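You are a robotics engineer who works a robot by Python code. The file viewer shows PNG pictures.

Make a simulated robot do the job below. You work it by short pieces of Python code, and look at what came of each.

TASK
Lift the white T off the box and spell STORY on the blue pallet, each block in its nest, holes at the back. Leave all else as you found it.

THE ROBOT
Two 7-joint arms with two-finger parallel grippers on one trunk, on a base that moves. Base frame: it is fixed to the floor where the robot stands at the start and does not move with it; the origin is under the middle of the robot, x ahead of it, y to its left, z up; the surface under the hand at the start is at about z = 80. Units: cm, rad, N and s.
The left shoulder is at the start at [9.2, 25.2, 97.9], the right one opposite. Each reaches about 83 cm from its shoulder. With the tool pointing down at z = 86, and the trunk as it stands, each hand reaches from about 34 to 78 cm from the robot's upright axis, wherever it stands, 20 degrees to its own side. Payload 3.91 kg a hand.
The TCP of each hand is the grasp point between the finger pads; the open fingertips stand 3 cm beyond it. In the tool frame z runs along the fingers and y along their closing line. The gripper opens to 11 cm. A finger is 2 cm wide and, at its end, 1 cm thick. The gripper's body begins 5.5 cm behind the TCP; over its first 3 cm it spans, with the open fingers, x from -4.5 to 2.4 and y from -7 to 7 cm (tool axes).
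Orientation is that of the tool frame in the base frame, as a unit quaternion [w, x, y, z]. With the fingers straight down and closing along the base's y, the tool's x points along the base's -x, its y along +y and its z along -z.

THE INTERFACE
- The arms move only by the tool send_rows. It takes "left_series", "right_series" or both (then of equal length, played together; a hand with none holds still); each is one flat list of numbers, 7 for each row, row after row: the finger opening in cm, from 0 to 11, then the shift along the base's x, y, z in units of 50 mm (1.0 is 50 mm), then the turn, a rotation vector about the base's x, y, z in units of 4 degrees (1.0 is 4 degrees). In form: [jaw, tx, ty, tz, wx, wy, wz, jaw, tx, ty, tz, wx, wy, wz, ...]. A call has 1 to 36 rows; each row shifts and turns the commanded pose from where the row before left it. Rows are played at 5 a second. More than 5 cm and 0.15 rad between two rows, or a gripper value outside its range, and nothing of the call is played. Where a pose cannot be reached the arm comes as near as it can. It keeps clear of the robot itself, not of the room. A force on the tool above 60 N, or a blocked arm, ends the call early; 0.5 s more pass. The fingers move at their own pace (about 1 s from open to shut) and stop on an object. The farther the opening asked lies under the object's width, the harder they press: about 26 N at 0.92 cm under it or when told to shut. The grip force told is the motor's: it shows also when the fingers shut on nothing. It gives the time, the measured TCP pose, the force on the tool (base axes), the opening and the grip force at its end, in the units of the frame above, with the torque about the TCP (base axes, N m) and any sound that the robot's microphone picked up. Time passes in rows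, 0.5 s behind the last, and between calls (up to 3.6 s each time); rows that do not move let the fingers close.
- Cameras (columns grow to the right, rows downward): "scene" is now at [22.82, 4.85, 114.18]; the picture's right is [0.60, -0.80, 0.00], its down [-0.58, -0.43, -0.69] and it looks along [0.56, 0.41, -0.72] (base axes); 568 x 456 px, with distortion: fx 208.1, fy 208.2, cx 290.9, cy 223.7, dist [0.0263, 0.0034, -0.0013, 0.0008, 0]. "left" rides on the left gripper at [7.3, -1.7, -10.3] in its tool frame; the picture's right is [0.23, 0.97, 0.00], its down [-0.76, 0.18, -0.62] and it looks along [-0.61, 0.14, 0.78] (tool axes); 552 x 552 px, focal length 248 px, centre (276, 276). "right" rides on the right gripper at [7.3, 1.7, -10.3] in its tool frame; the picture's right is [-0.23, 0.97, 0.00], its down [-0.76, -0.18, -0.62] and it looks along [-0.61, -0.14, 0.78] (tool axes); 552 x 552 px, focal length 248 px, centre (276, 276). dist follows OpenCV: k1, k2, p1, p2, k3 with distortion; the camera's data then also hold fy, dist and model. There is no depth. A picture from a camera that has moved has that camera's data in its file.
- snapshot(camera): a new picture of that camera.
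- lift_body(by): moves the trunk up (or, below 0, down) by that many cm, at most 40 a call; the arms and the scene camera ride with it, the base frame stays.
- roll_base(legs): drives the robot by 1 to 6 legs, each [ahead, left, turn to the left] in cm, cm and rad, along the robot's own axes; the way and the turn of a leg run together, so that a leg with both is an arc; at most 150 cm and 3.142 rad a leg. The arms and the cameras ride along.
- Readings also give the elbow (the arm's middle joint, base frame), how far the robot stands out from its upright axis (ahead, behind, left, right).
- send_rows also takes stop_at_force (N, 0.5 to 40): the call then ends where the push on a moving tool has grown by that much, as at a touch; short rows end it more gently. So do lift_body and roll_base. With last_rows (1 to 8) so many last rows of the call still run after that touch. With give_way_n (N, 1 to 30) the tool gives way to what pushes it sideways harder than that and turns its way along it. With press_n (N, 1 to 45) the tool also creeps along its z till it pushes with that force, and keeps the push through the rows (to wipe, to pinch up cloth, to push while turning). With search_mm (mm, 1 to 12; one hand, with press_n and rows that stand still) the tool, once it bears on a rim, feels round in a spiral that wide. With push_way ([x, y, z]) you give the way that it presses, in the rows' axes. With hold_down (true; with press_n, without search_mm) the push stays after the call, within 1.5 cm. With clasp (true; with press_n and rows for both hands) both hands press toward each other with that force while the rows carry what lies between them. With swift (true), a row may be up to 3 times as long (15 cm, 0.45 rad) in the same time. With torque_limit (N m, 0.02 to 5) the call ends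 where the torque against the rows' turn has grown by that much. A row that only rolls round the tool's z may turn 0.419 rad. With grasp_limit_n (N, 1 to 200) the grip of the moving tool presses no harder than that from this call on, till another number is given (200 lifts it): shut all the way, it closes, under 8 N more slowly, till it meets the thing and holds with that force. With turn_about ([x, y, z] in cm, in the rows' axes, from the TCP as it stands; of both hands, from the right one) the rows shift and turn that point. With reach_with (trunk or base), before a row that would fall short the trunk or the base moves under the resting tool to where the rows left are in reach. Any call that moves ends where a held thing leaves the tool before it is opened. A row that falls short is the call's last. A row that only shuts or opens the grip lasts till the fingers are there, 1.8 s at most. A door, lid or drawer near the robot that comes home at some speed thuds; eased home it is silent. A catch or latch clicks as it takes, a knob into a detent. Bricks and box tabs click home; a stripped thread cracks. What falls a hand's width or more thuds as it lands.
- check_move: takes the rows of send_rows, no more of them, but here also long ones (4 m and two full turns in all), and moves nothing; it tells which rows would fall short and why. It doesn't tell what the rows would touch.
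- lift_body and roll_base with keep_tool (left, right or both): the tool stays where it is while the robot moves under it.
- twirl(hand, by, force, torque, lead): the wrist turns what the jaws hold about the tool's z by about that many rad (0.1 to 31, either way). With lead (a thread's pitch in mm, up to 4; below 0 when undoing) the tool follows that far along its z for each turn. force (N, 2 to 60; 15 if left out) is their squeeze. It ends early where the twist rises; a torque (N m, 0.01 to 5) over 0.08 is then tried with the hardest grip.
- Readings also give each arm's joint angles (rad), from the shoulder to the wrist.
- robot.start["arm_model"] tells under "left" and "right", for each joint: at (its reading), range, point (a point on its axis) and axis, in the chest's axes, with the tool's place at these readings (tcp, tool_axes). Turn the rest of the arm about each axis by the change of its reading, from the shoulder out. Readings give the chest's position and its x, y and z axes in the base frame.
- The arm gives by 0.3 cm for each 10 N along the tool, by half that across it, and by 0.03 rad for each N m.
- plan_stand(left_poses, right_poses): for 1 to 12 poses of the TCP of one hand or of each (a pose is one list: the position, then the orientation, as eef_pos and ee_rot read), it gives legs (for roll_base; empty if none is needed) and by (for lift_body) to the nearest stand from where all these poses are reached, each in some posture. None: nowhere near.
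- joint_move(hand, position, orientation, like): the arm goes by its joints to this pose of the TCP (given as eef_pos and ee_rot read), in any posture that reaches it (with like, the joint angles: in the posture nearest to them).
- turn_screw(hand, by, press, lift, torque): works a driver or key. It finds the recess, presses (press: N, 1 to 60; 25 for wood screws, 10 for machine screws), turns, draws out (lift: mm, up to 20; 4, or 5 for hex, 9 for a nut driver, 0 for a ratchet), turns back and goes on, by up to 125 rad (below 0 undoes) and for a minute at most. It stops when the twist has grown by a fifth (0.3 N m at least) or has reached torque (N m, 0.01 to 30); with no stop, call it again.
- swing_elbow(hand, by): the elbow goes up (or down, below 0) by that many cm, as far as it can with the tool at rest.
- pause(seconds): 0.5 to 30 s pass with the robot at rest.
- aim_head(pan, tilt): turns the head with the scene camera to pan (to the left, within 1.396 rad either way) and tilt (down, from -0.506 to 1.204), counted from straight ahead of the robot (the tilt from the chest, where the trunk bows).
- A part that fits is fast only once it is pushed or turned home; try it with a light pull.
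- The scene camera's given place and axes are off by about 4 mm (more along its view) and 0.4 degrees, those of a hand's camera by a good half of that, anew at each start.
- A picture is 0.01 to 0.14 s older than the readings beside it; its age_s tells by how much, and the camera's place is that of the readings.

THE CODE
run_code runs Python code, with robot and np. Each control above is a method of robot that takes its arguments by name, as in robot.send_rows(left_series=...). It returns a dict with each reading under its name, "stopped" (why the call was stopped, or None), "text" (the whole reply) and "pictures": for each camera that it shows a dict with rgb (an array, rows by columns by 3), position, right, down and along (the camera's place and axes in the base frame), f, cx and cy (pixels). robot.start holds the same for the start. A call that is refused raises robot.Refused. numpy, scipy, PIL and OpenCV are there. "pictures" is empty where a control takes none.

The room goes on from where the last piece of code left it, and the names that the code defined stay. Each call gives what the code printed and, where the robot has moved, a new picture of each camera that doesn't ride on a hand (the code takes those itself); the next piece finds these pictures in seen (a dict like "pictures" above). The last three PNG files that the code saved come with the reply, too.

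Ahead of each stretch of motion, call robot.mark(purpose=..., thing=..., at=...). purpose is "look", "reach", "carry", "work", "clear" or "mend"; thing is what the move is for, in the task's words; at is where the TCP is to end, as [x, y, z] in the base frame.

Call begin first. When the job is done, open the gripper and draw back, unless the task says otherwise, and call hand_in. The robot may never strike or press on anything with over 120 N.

Request:
begin()

```text
The code runs in /workdir/runs/start0.
time: 0.0
left_eef_pos: [32.75, 50.01, 104.86]
left_ee_rot: [-0.001, 0.0, 1.0, 0.0]
left_wrist_force: [0.1, 0.4, 0.9]
left_moment: [-0.01, 0.03, 0.01]
left_opening: 11.0
left_finger_force: 0.0
left_joint angles: [1.14, 2.136, -0.108, 1.868, 2.194, -1.81, 0.199]
left_elbow: [3.49, 53.24, 115.09]
right_eef_pos: [48.07, 6.42, 101.77]
right_ee_rot: [0.0, 0.0, 1.0, -0.001]
right_wrist_force: [0.2, -0.5, -0.7]
right_moment: [0.0, -0.02, 0.03]
right_opening: 10.99
right_finger_force: 0.0
right_joint angles: [2.47, -0.063, -1.166, 1.267, -1.428, 2.011, -1.726]
right_elbow: [40.8, -20.64, 107.67]
trunk travel left (down, up): [-23.8, 27.7]
robot x, y, heading: [-0.13, -0.33, -0.0]
stands out: [52.8, 32.2, 60.7, 31.2]
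chest position: [7.69, 0.05, 99.1]
chest axes: [[0.8, 0.0, -0.5999], [0.0, 1.0, 0.0], [0.5999, 0.0, 0.8]]
head pan, tilt: [0.641, 0.806]
at 0 s; pictures: scene
```

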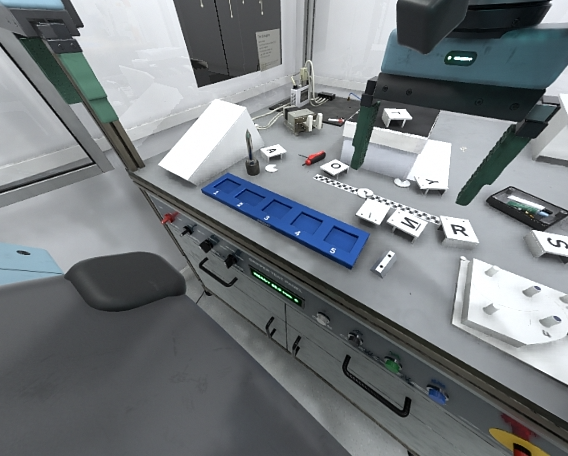

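```python
from PIL import Image
import cv2
print(robot.start.keys())
print(robot.start['arm_model'])
def save(p,name,s=2):
    im=Image.fromarray(p['rgb']); im=im.resize((im.width*s,im.height*s),Image.BICUBIC); im.save(name)
P={}
for c in ['scene','left','right']:
    r=robot.snapshot(camera=c)
    p=r['pictures'][c]; P[c]=p
    print(c,{k:v for k,v in p.items() if k!='rgb'})
    save(p,c+'0.png',3 if c=='scene' else 2)
```

```text
dict_keys(['stopped', 'text', 'time', 'left_eef_pos', 'left_ee_rot', 'left_wrist_force', 'left_moment', 'left_opening', 'left_finger_force', 'left_joint angles', 'left_elbow', 'right_eef_pos', 'right_ee_rot', 'right_wrist_force', 'right_moment', 'right_opening', 'right_finger_force', 'right_joint angles', 'right_elbow', 'trunk travel left (down, up)', 'robot x, y, heading', 'stands out', 'chest position', 'chest axes', 'head pan, tilt', 'pictures', 'arm_model'])
{'left': {'at': [1.139, 2.13716, -0.10838, 1.86803, 2.19353, -1.80991, 0.19879], 'range': [[-1.15192, 2.96706], [-0.40143, 2.56563], [-2.56563, 2.56563], [0.03491, 2.51327], [-2.86234, 2.86234], [-2.00713, 2.00713], [-3.00197, 3.00197]], 'point': [[2.0, 18.2, 0.0], [2.0, 25.2, 0.0], [-2.86, 33.63, 2.24], [-12.72, 53.46, 10.07], [-7.59, 54.05, 18.95], [5.36, 50.04, 34.85], [8.66, 50.04, 30.45]], 'axis': [[0.0, -1.0, 0.0], [0.4185, 0.0, 0.9082], [0.4873, -0.8439, -0.2245], [0.7167, 0.5334, -0.4493], [-0.6197, 0.1916, -0.7611], [-0.1582, -0.9803, -0.118], [-0.6001, 0.0006, 0.7999]], 'slides': [False, False, False, False, False, False, False], 'tcp': [16.76, 50.03, 19.65], 'tool_axes': [[-0.7999, 0.0, -0.6001], [0.0003, 1.0, -0.0005], [0.6001, -0.0006, -0.7999]]}, 'right': {'at': [2.46894, -0.06353, -1.16553, 1.26728, -1.42716, 2.00992, -1.72665], 'range': [[-1.15192, 2.96706], [-0.40143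, 2.56563], [-2.56563, 2.56563], [0.03491, 2.51327], [-2.86234, 2.86234], [-2.00713, 2.00713], [-3.00197, 3.00197]], 'point': [[2.0, -18.2, 0.0], [2.0, -25.2, 0.0], [8.21, -24.57, 7.79], [21.66, -20.34, 26.58], [22.34, -12.19, 32.8], [19.36, 6.49, 41.67], [22.66, 6.49, 37.27]], 'axis': [[0.0, -1.0, 0.0], [0.7821, 0.0, -0.6231], [0.6218, 0.0634, 0.7806], [-0.7032, -0.3935, 0.5922], [-0.143, 0.8942, 0.4243], [-0.79, 0.1551, -0.5932], [0.6005, -0.0001, -0.7996]], 'slides': [False, False, False, False, False, False, False], 'tcp': [30.77, 6.49, 26.47], 'tool_axes': [[-0.7996, 0.0, -0.6005], [0.0, 1.0, -0.0001], [0.6005, -0.0001, -0.7996]]}}
scene {'position': array([ 22.82,   4.85, 114.18]), 'right': array([ 0.5973, -0.802 ,  0.    ]), 'down': array([-0.5786, -0.4309, -0.6925]), 'along': array([ 0.5554,  0.4136, -0.7214]), 'f': 208.1, 'cx': 290.9, 'cy': 223.7, 'fy': 208.2, 'dist': array([ 0.0263,  0.0034, -0.0013,  0.0008,  0.    ]), 'model': 'radial', 'age_s': 0.105}
left {'position': array([ 25.48,  48.45, 115.03]), 'right': array([-2.275e-01,  9.737e-01,  1.000e-04]), 'down': array([0.7625, 0.1781, 0.6221]), 'along': array([ 0.6058,  0.1416, -0.7829]), 'f': 247.8, 'cx': 276.0, 'cy': 276.0, 'age_s': 0.097}
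right {'position': array([ 40.83,   8.13, 112.13]), 'right': array([2.287e-01, 9.736e-01, 4.000e-04]), 'down': array([ 0.7599, -0.1787,  0.625 ]), 'along': array([ 0.6085, -0.1426, -0.7805]), 'f': 247.8, 'cx': 276.0, 'cy': 276.0, 'age_s': 0.087}
at 0 s; pictures: scene0.png, left0.png, right0.png
```

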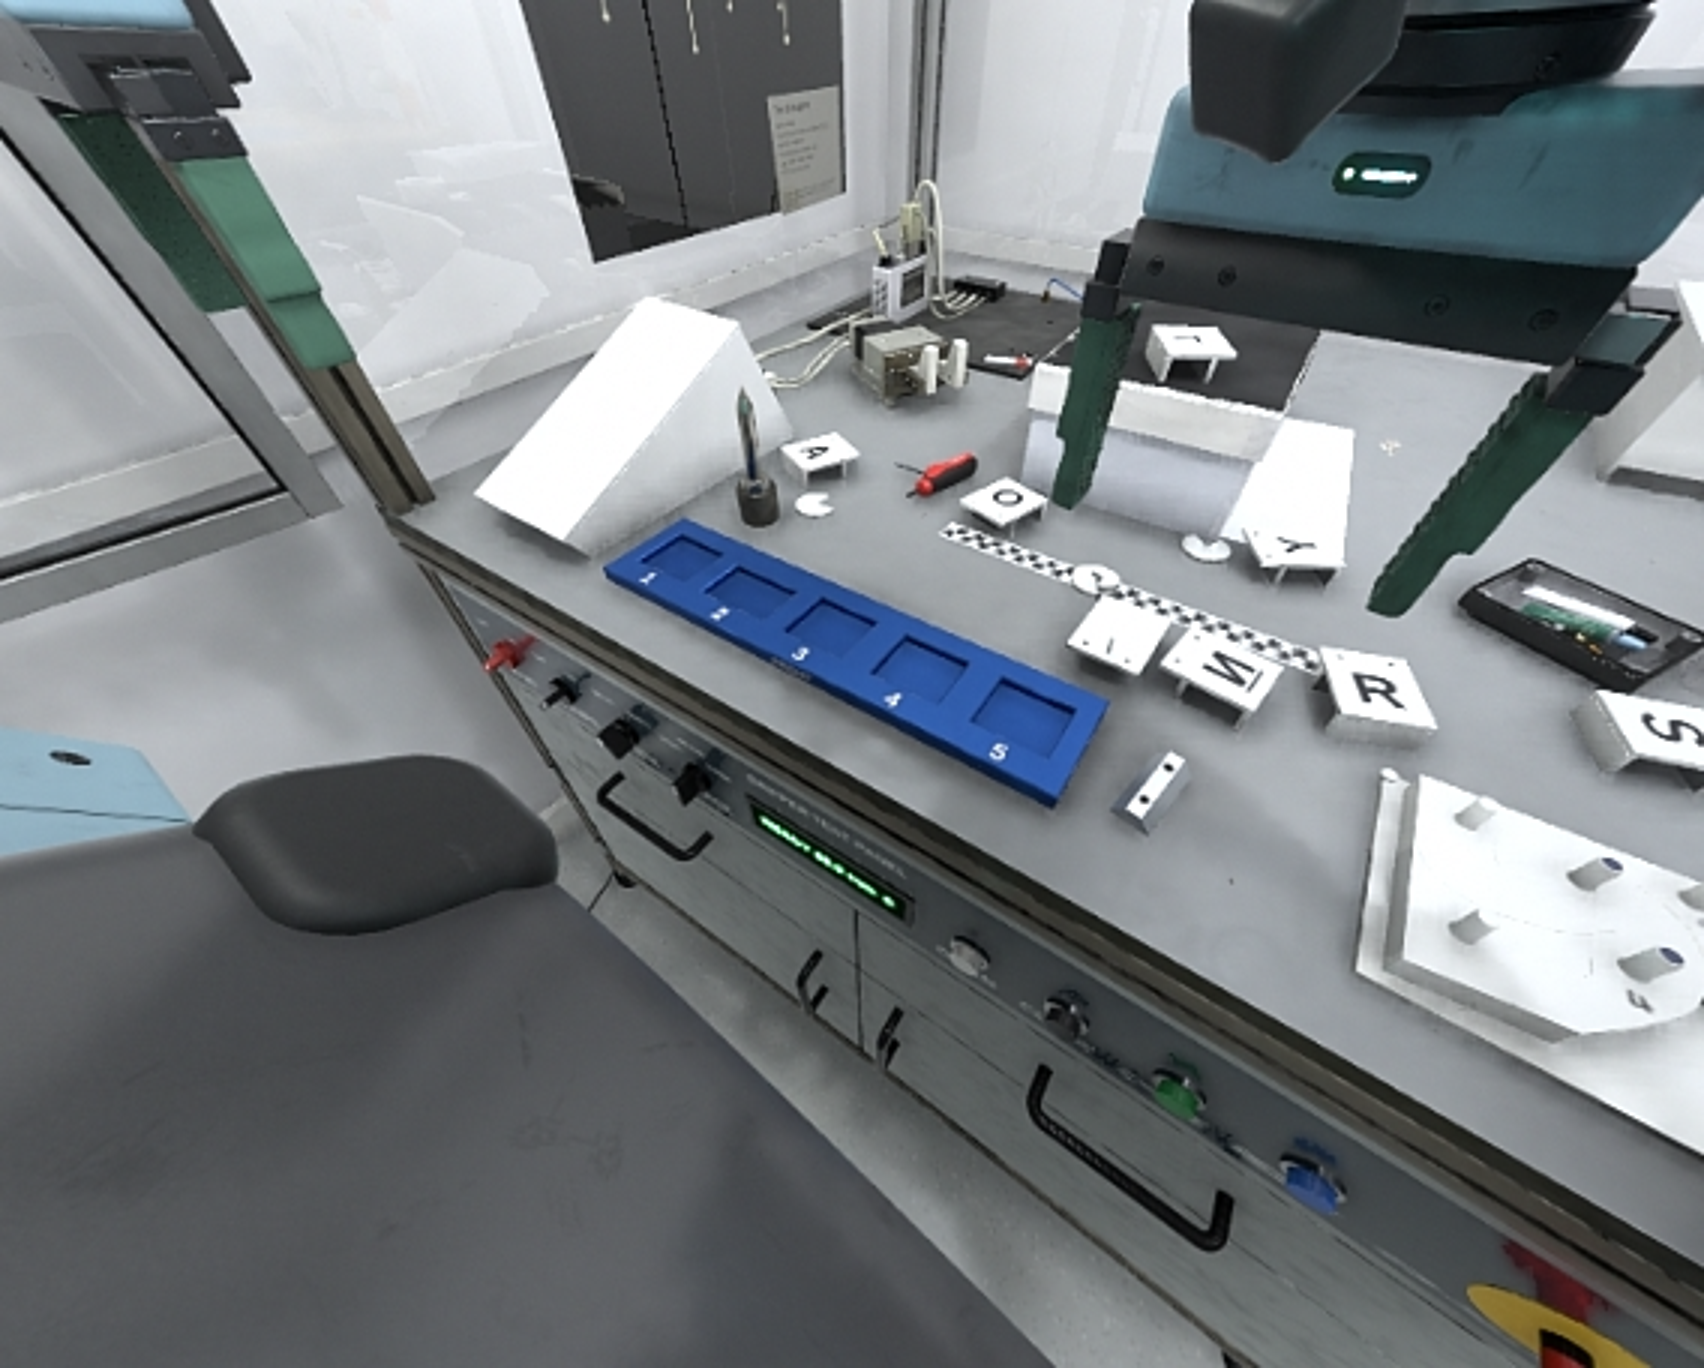

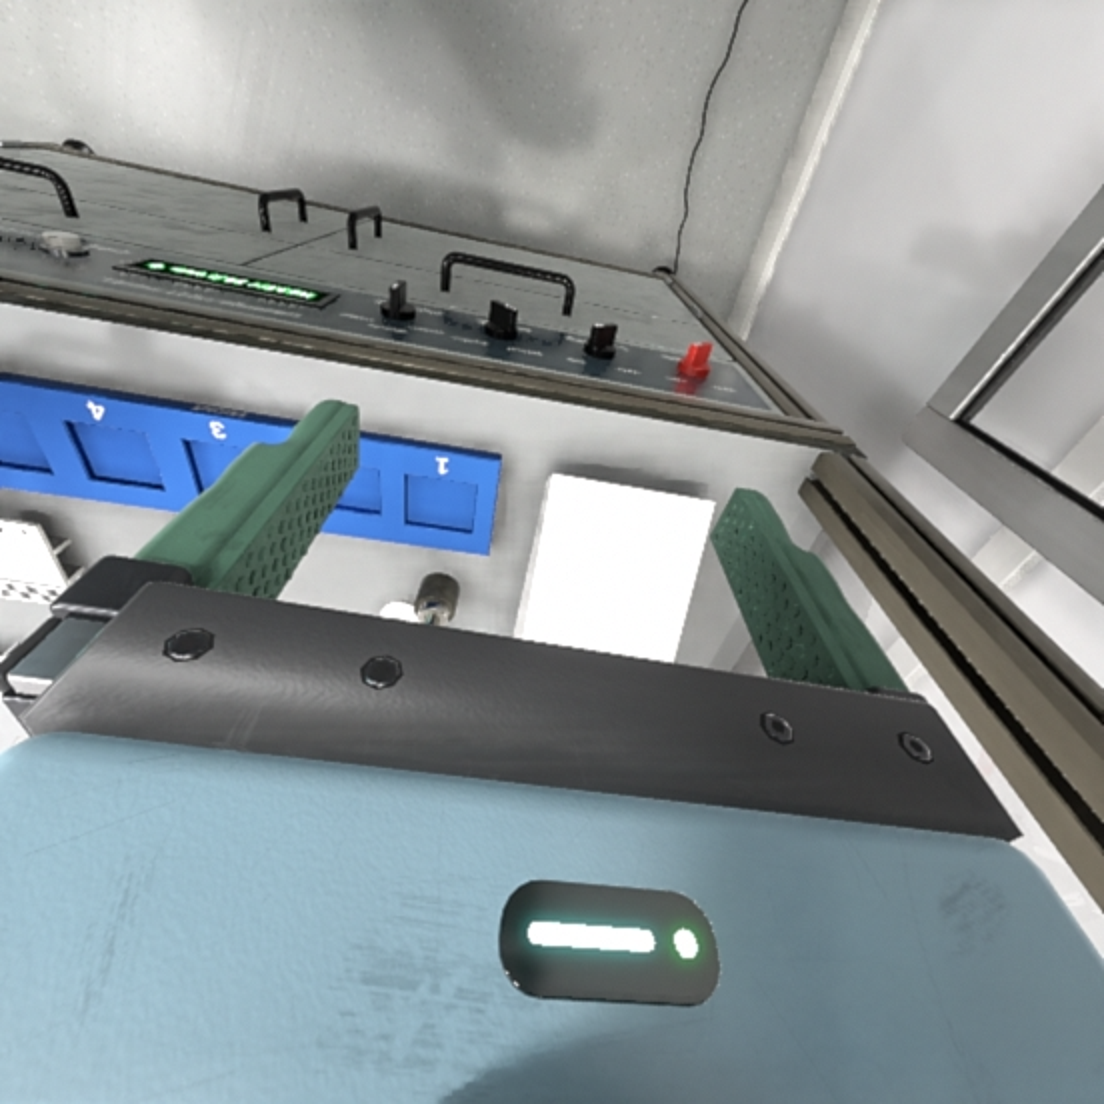

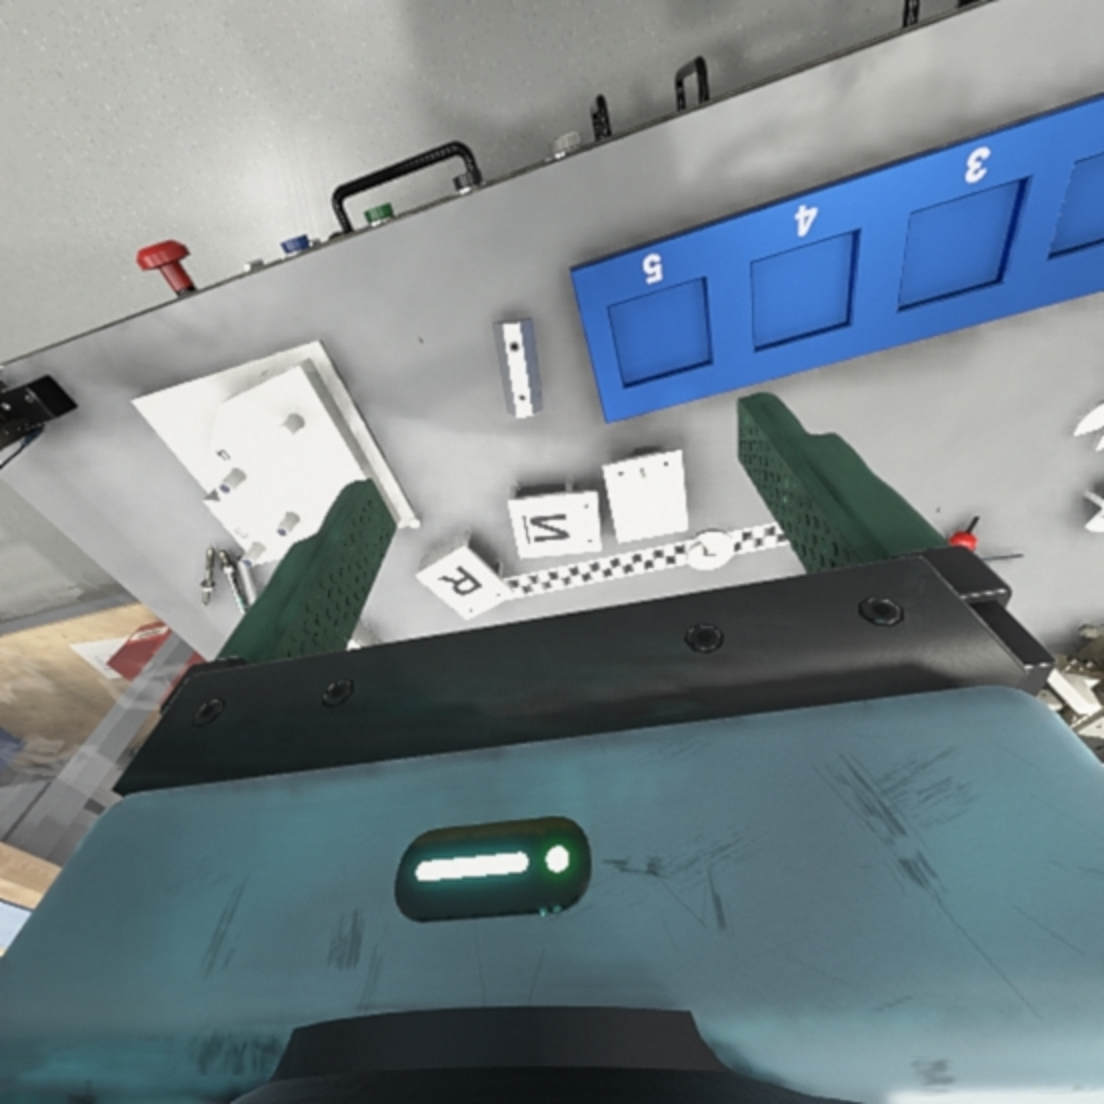

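```python
def proj(p,X):
    X=np.asarray(X,float); d=X-p['position']
    x=d@p['right']; y=d@p['down']; z=d@p['along']
    x=x/z;y=y/z
    if 'dist' in p:
        k1,k2,p1,p2,k3=p['dist']; r2=x*x+y*y
        f=1+k1*r2+k2*r2**2+k3*r2**3
        x,y=x*f+2*p1*x*y+p2*(r2+2*x*x), y*f+p1*(r2+2*y*y)+2*p2*x*y
    return np.stack([p['cx']+p['f']*x,p['cy']+p.get('fy',p['f'])*y],-1)
def ray(p,u,v):
    x=(u-p['cx'])/p['f']; y=(v-p['cy'])/p.get('fy',p['f'])
    if 'dist' in p:
        K=np.array([[p['f'],0,p['cx']],[0,p['fy'],p['cy']],[0,0,1]])
        x,y=cv2.undistortPointsIter(np.array([[[u,v]]],float),K,np.array(p['dist']),None,None,(3,50,1e-9))[0,0]
    d=x*p['right']+y*p['down']+p['along']
    return d/np.linalg.norm(d)
def onz(p,u,v,z):
    d=ray(p,u,v); return p['position']+d*(z-p['position'][2])/d[2]
def tri(obs):
    A=np.zeros((3,3));b=np.zeros(3)
    for p,u,v in obs:
        d=ray(p,u,v);M=np.eye(3)-np.outer(d,d);A+=M;b+=M@p['position']
    X=np.linalg.solve(A,b)
    return X,[np.round(proj(p,X)-[u,v],1) for p,u,v in obs]
def crop(p,box,s,name=None):
    im=Image.fromarray(p['rgb']).crop(box); im=im.resize((im.width*s,im.height*s),Image.BICUBIC)
    if name: im.save(name)
    return im
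def ortho(p,x0,x1,y0,y1,z,s=20,name=None,grid=5):
    # image up=+x, left=+y
    xs=x1-(np.arange(int((x1-x0)*s))+.5)/s; ys=y1-(np.arange(int((y1-y0)*s))+.5)/s
    X,Y=np.meshgrid(xs,ys,indexing='ij')
    W=np.stack([X,Y,np.full_like(X,z)],-1)
    uv=proj(p,W).astype(np.float32)
    im=cv2.remap(p['rgb'],uv[...,0],uv[...,1],cv2.INTER_CUBIC)
    im[((W-p['position'])@p['along'])<=0]=0
    if grid:
        for x in np.arange(np.ceil(x0/grid)*grid,x1,grid):
            r=int((x1-x)*s); cv2.line(im,(0,r),(12,r),(255,0,0),1); cv2.putText(im,f'{x:g}',(14,r+4),0,0.45,(255,0,0),1)
            for y in np.arange(np.ceil(y0/grid)*grid,y1,grid):
                c=int((y1-y)*s); cv2.circle(im,(c,r),1,(255,0,0),-1)
        for y in np.arange(np.ceil(y0/grid)*grid,y1,grid):
            c=int((y1-y)*s); cv2.line(im,(c,0),(c,12),(255,0,0),1); cv2.putText(im,f'{y:g}',(c-8,26),0,0.45,(255,0,0),1)
    if name: Image.fromarray(im).save(name)
    return im
crop(P['scene'],(300,90,480,210),8,'a.png')
crop(P['scene'],(340,180,568,290),7,'b.png')
ortho(P['scene'],30,90,-25,55,82.5,18,'c.png')
```

```text
at 0 s; pictures: a.png, b.png, c.png
```

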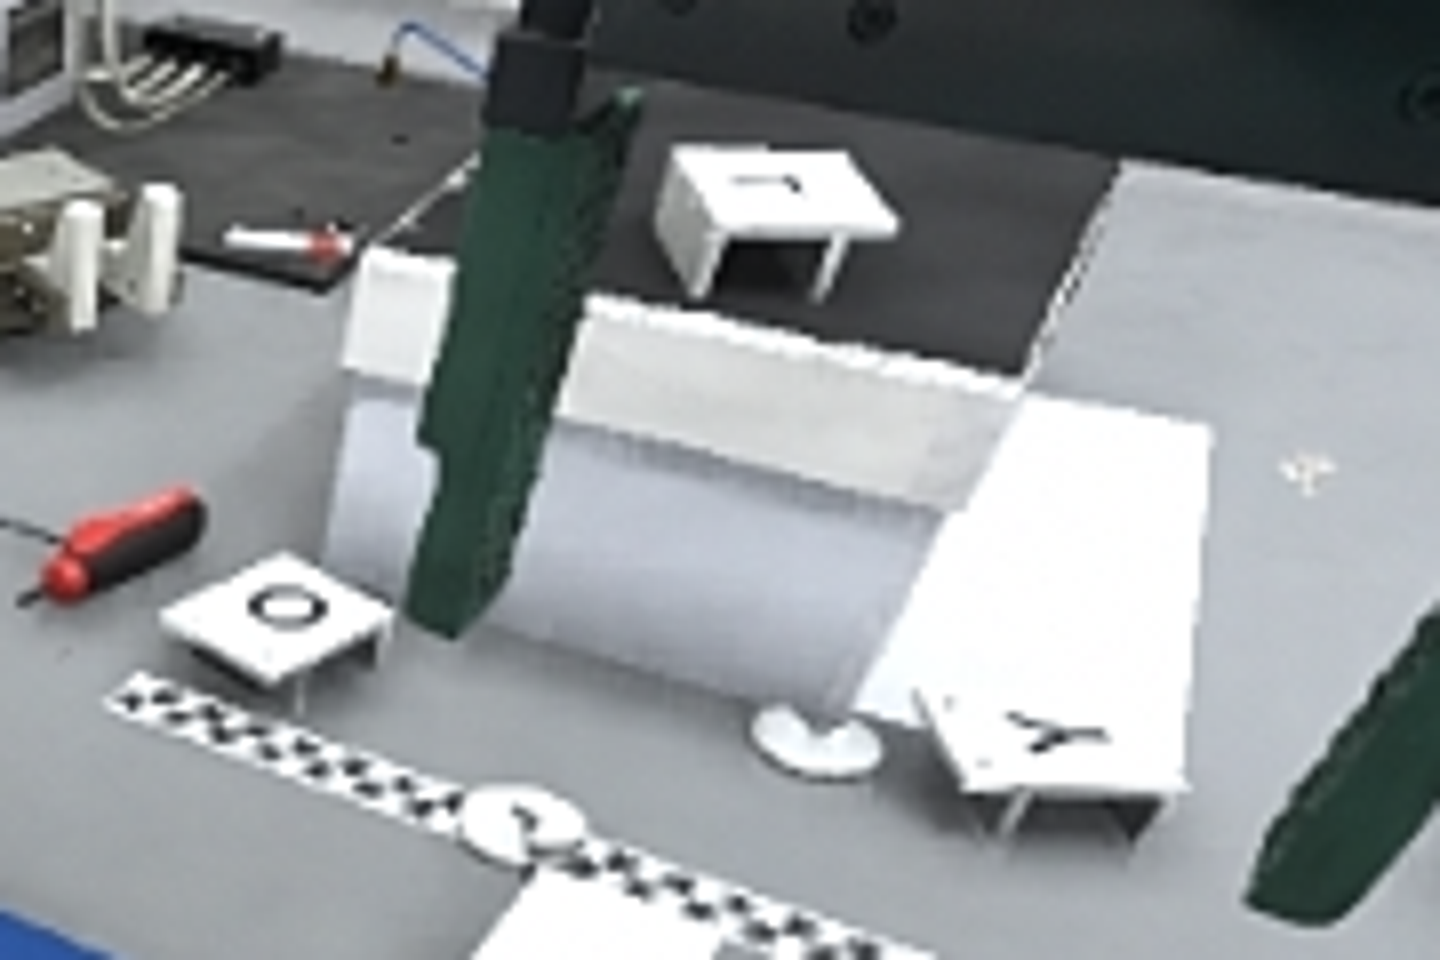

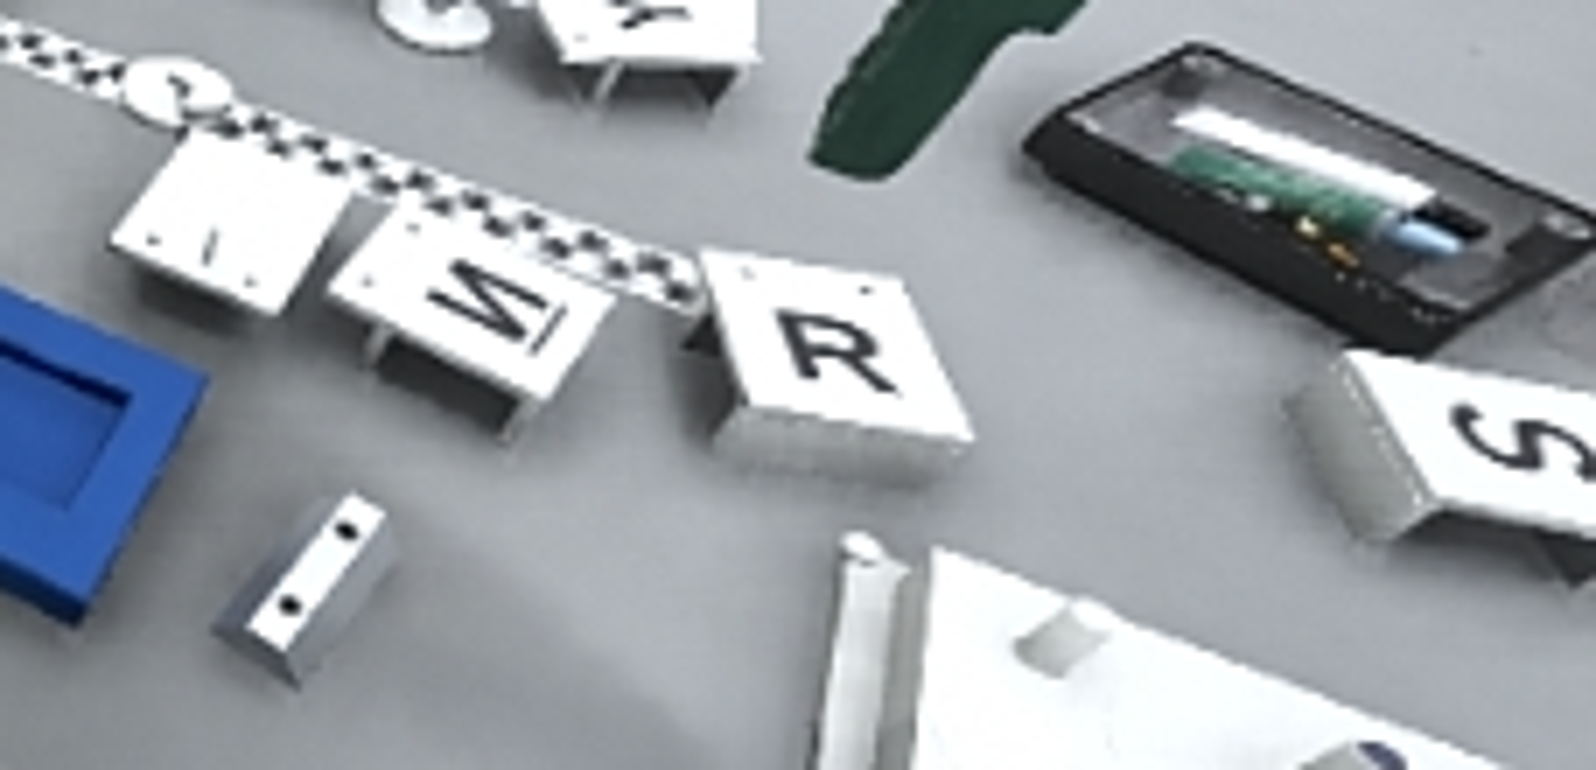

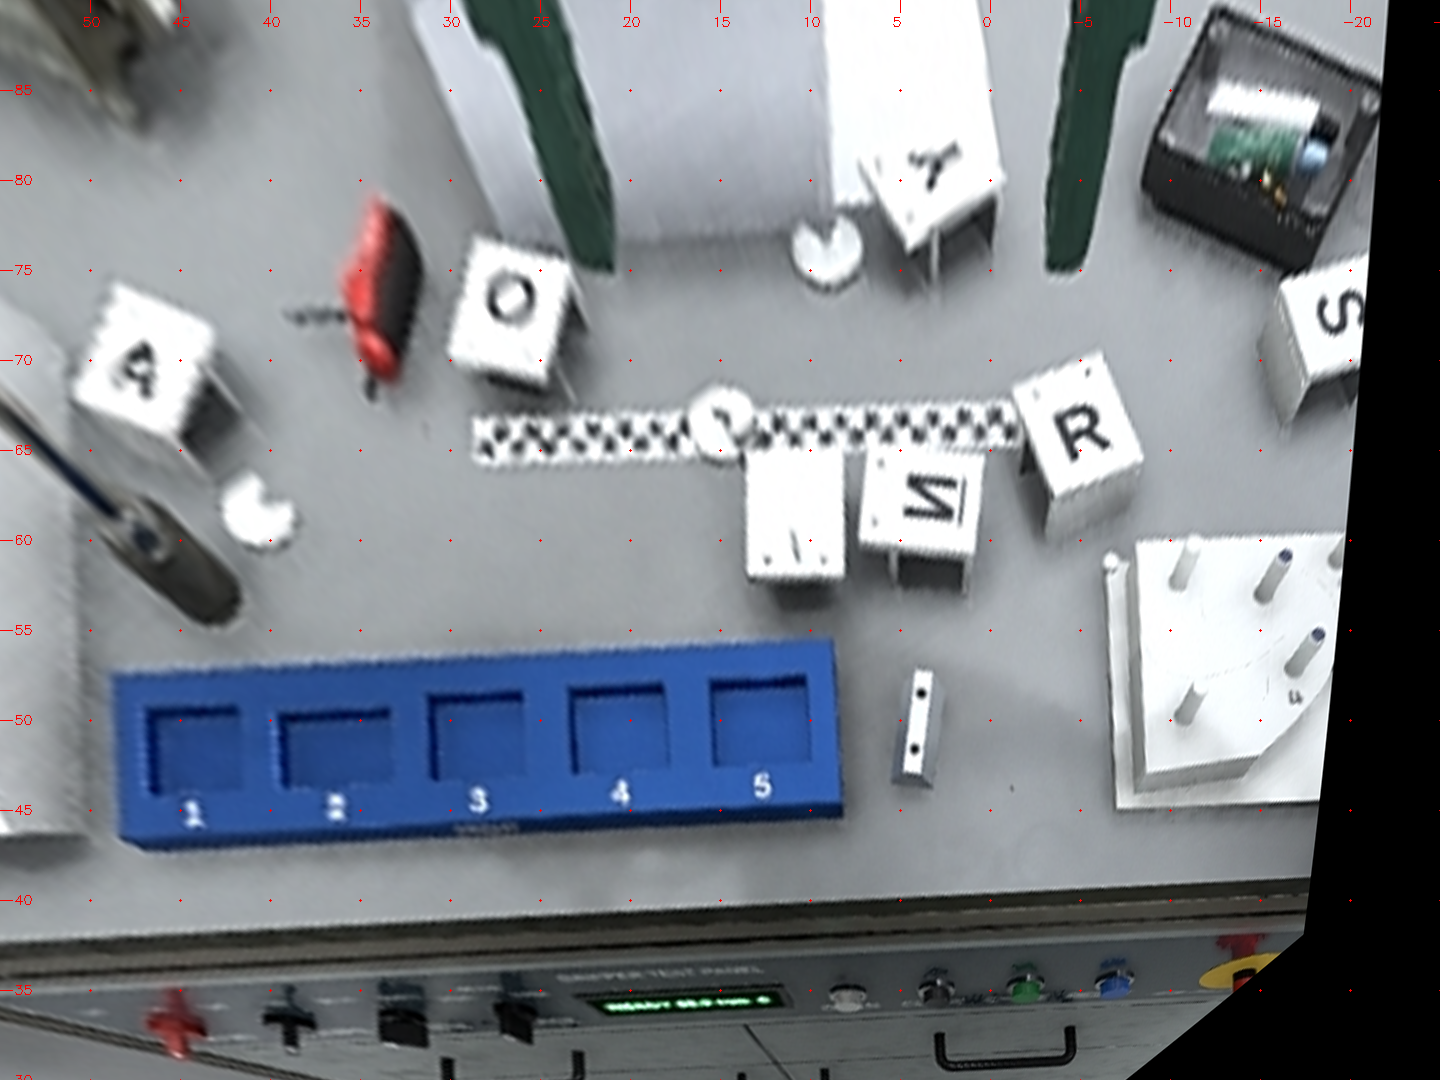

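```python
robot.mark(purpose="look",thing="letter blocks and blue pallet",at=[48.07,6.42,101.77])
r=robot.aim_head(pan=0.1,tilt=0.62)
print(r['text'])
S1=robot.snapshot(camera='scene')['pictures']['scene']
print({k:v for k,v in S1.items() if k!='rgb'})
save(S1,'a.png',3)
ortho(S1,35,95,-35,55,82.5,16,'c.png')
```

```text
time: 1.4
left_eef_pos: [32.75, 50.01, 104.86]
left_ee_rot: [-0.001, 0.0, 1.0, 0.0]
left_wrist_force: [-0.3, -0.3, 0.0]
left_moment: [0.02, 0.02, 0.0]
left_opening: 11.0
left_finger_force: 0.1
left_joint angles: [1.14, 2.136, -0.108, 1.868, 2.194, -1.81, 0.199]
left_elbow: [3.49, 53.24, 115.09]
right_eef_pos: [48.07, 6.42, 101.77]
right_ee_rot: [0.0, 0.0, 1.0, -0.001]
right_wrist_force: [-0.2, 0.2, -0.1]
right_moment: [0.0, 0.0, 0.02]
right_opening: 10.99
right_finger_force: 0.1
right_joint angles: [2.47, -0.063, -1.166, 1.267, -1.428, 2.011, -1.726]
right_elbow: [40.8, -20.64, 107.67]
trunk travel left (down, up): [-23.8, 27.7]
robot x, y, heading: [-0.13, -0.33, -0.0]
stands out: [52.8, 32.2, 60.7, 31.2]
chest position: [7.69, 0.05, 99.1]
chest axes: [[0.8, 0.0, -0.5999], [0.0, 1.0, 0.0], [0.5999, 0.0, 0.8]]
head pan, tilt: [0.099, 0.621]
{'position': array([ 25.14,   0.87, 115.76]), 'right': array([ 0.0985, -0.9951,  0.    ]), 'down': array([-0.579 , -0.0573, -0.8133]), 'along': array([ 0.8093,  0.0801, -0.5819]), 'f': 208.1, 'cx': 290.9, 'cy': 223.7, 'fy': 208.2, 'dist': array([ 0.0263,  0.0034, -0.0013,  0.0008,  0.    ]), 'model': 'radial', 'age_s': 0.097}
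at 1 s; pictures: scene, a.png, c.png
```

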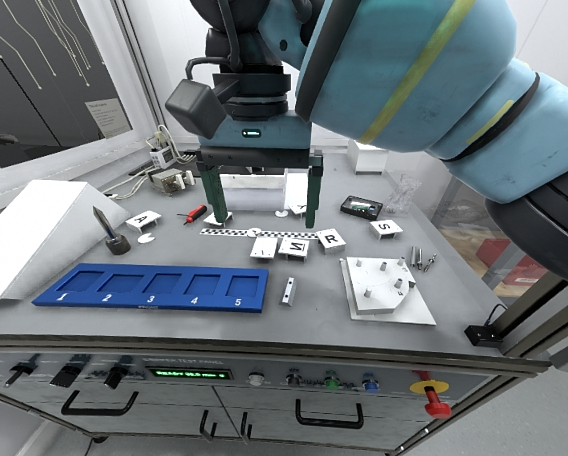

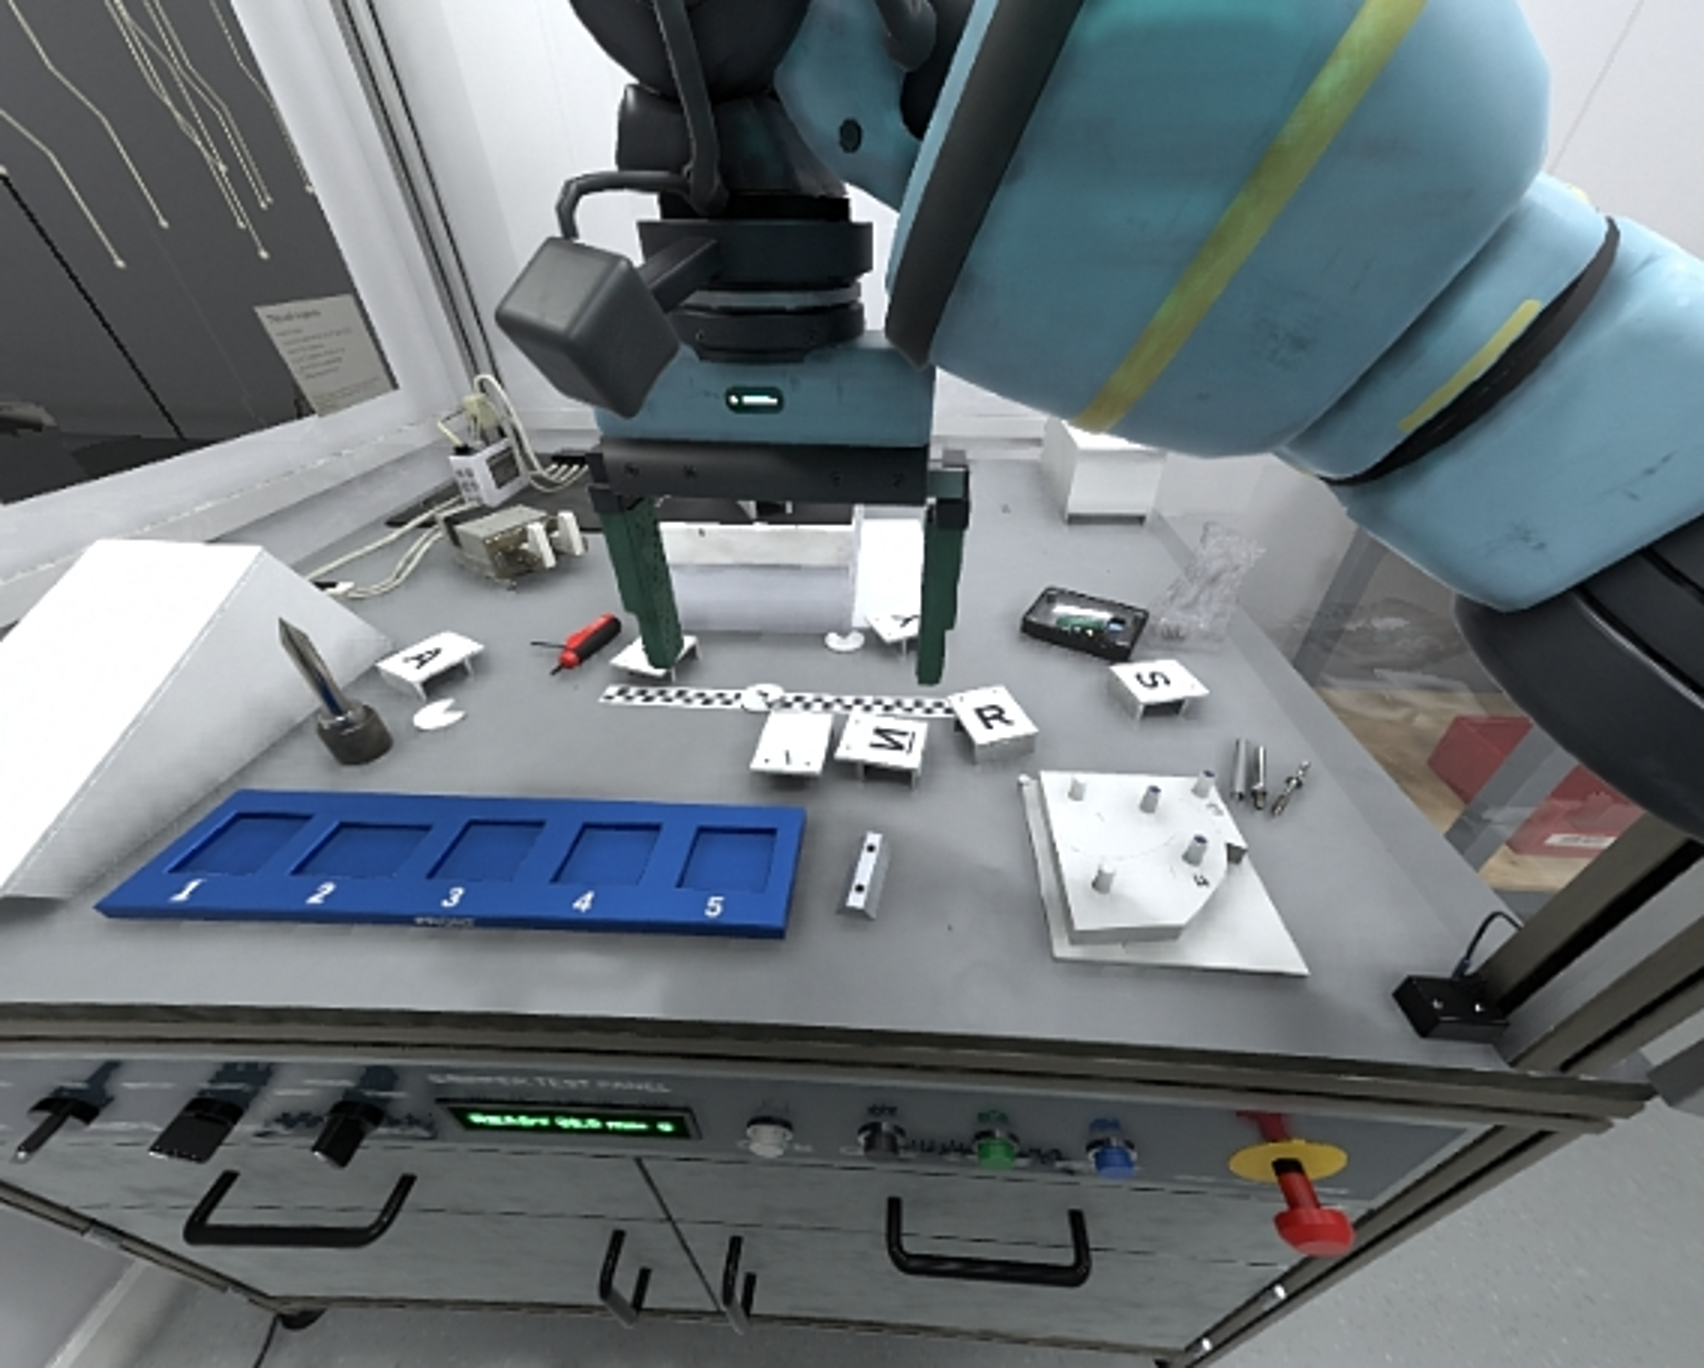

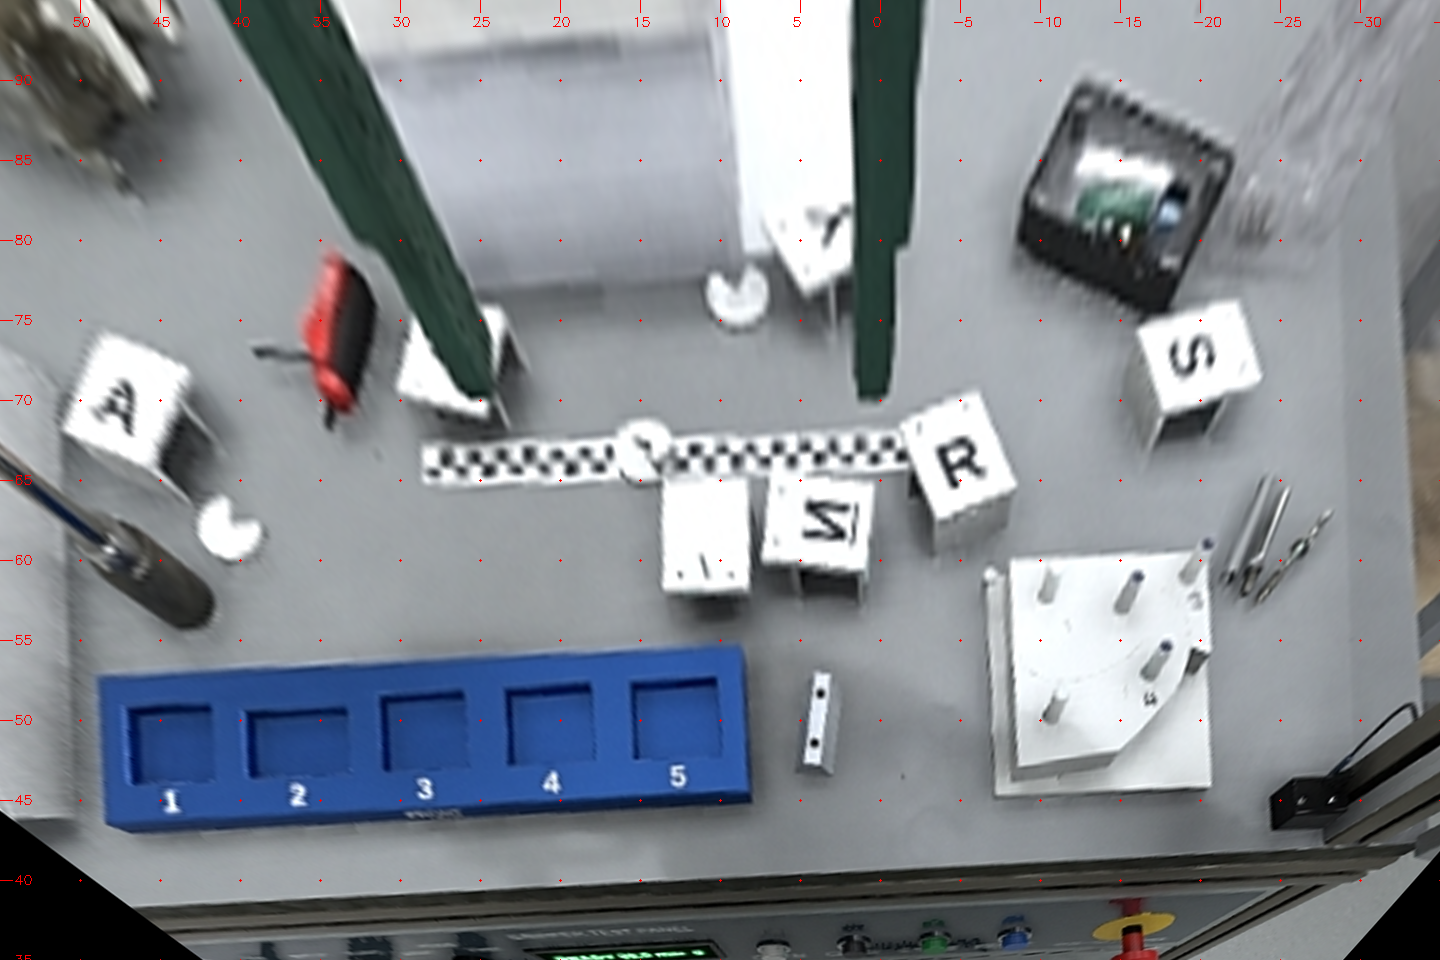

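```python
S0=P['scene'];R0=P['right'];L0=P['left']
def zoom(p,box,s,name):
    im=np.array(crop(p,box,s))
    for u in range((box[0]//10+1)*10,box[2],10):
        c=int((u+.5-box[0])*s); cv2.line(im,(c,0),(c,8),(255,0,0),1); cv2.putText(im,str(u),(c-12,22),0,0.4,(255,0,0),1)
    for v in range((box[1]//10+1)*10,box[3],10):
        c=int((v+.5-box[1])*s); cv2.line(im,(0,c),(8,c),(255,0,0),1); cv2.putText(im,str(v),(10,c+4),0,0.4,(255,0,0),1)
    Image.fromarray(im).save(name)
zoom(R0,(190,110,400,320),6,'a.png')
zoom(S1,(210,200,420,330),7,'b.png')
zoom(L0,(0,170,280,310),5,'c.png')
```

```text
at 1 s; pictures: a.png, b.png, c.png
```

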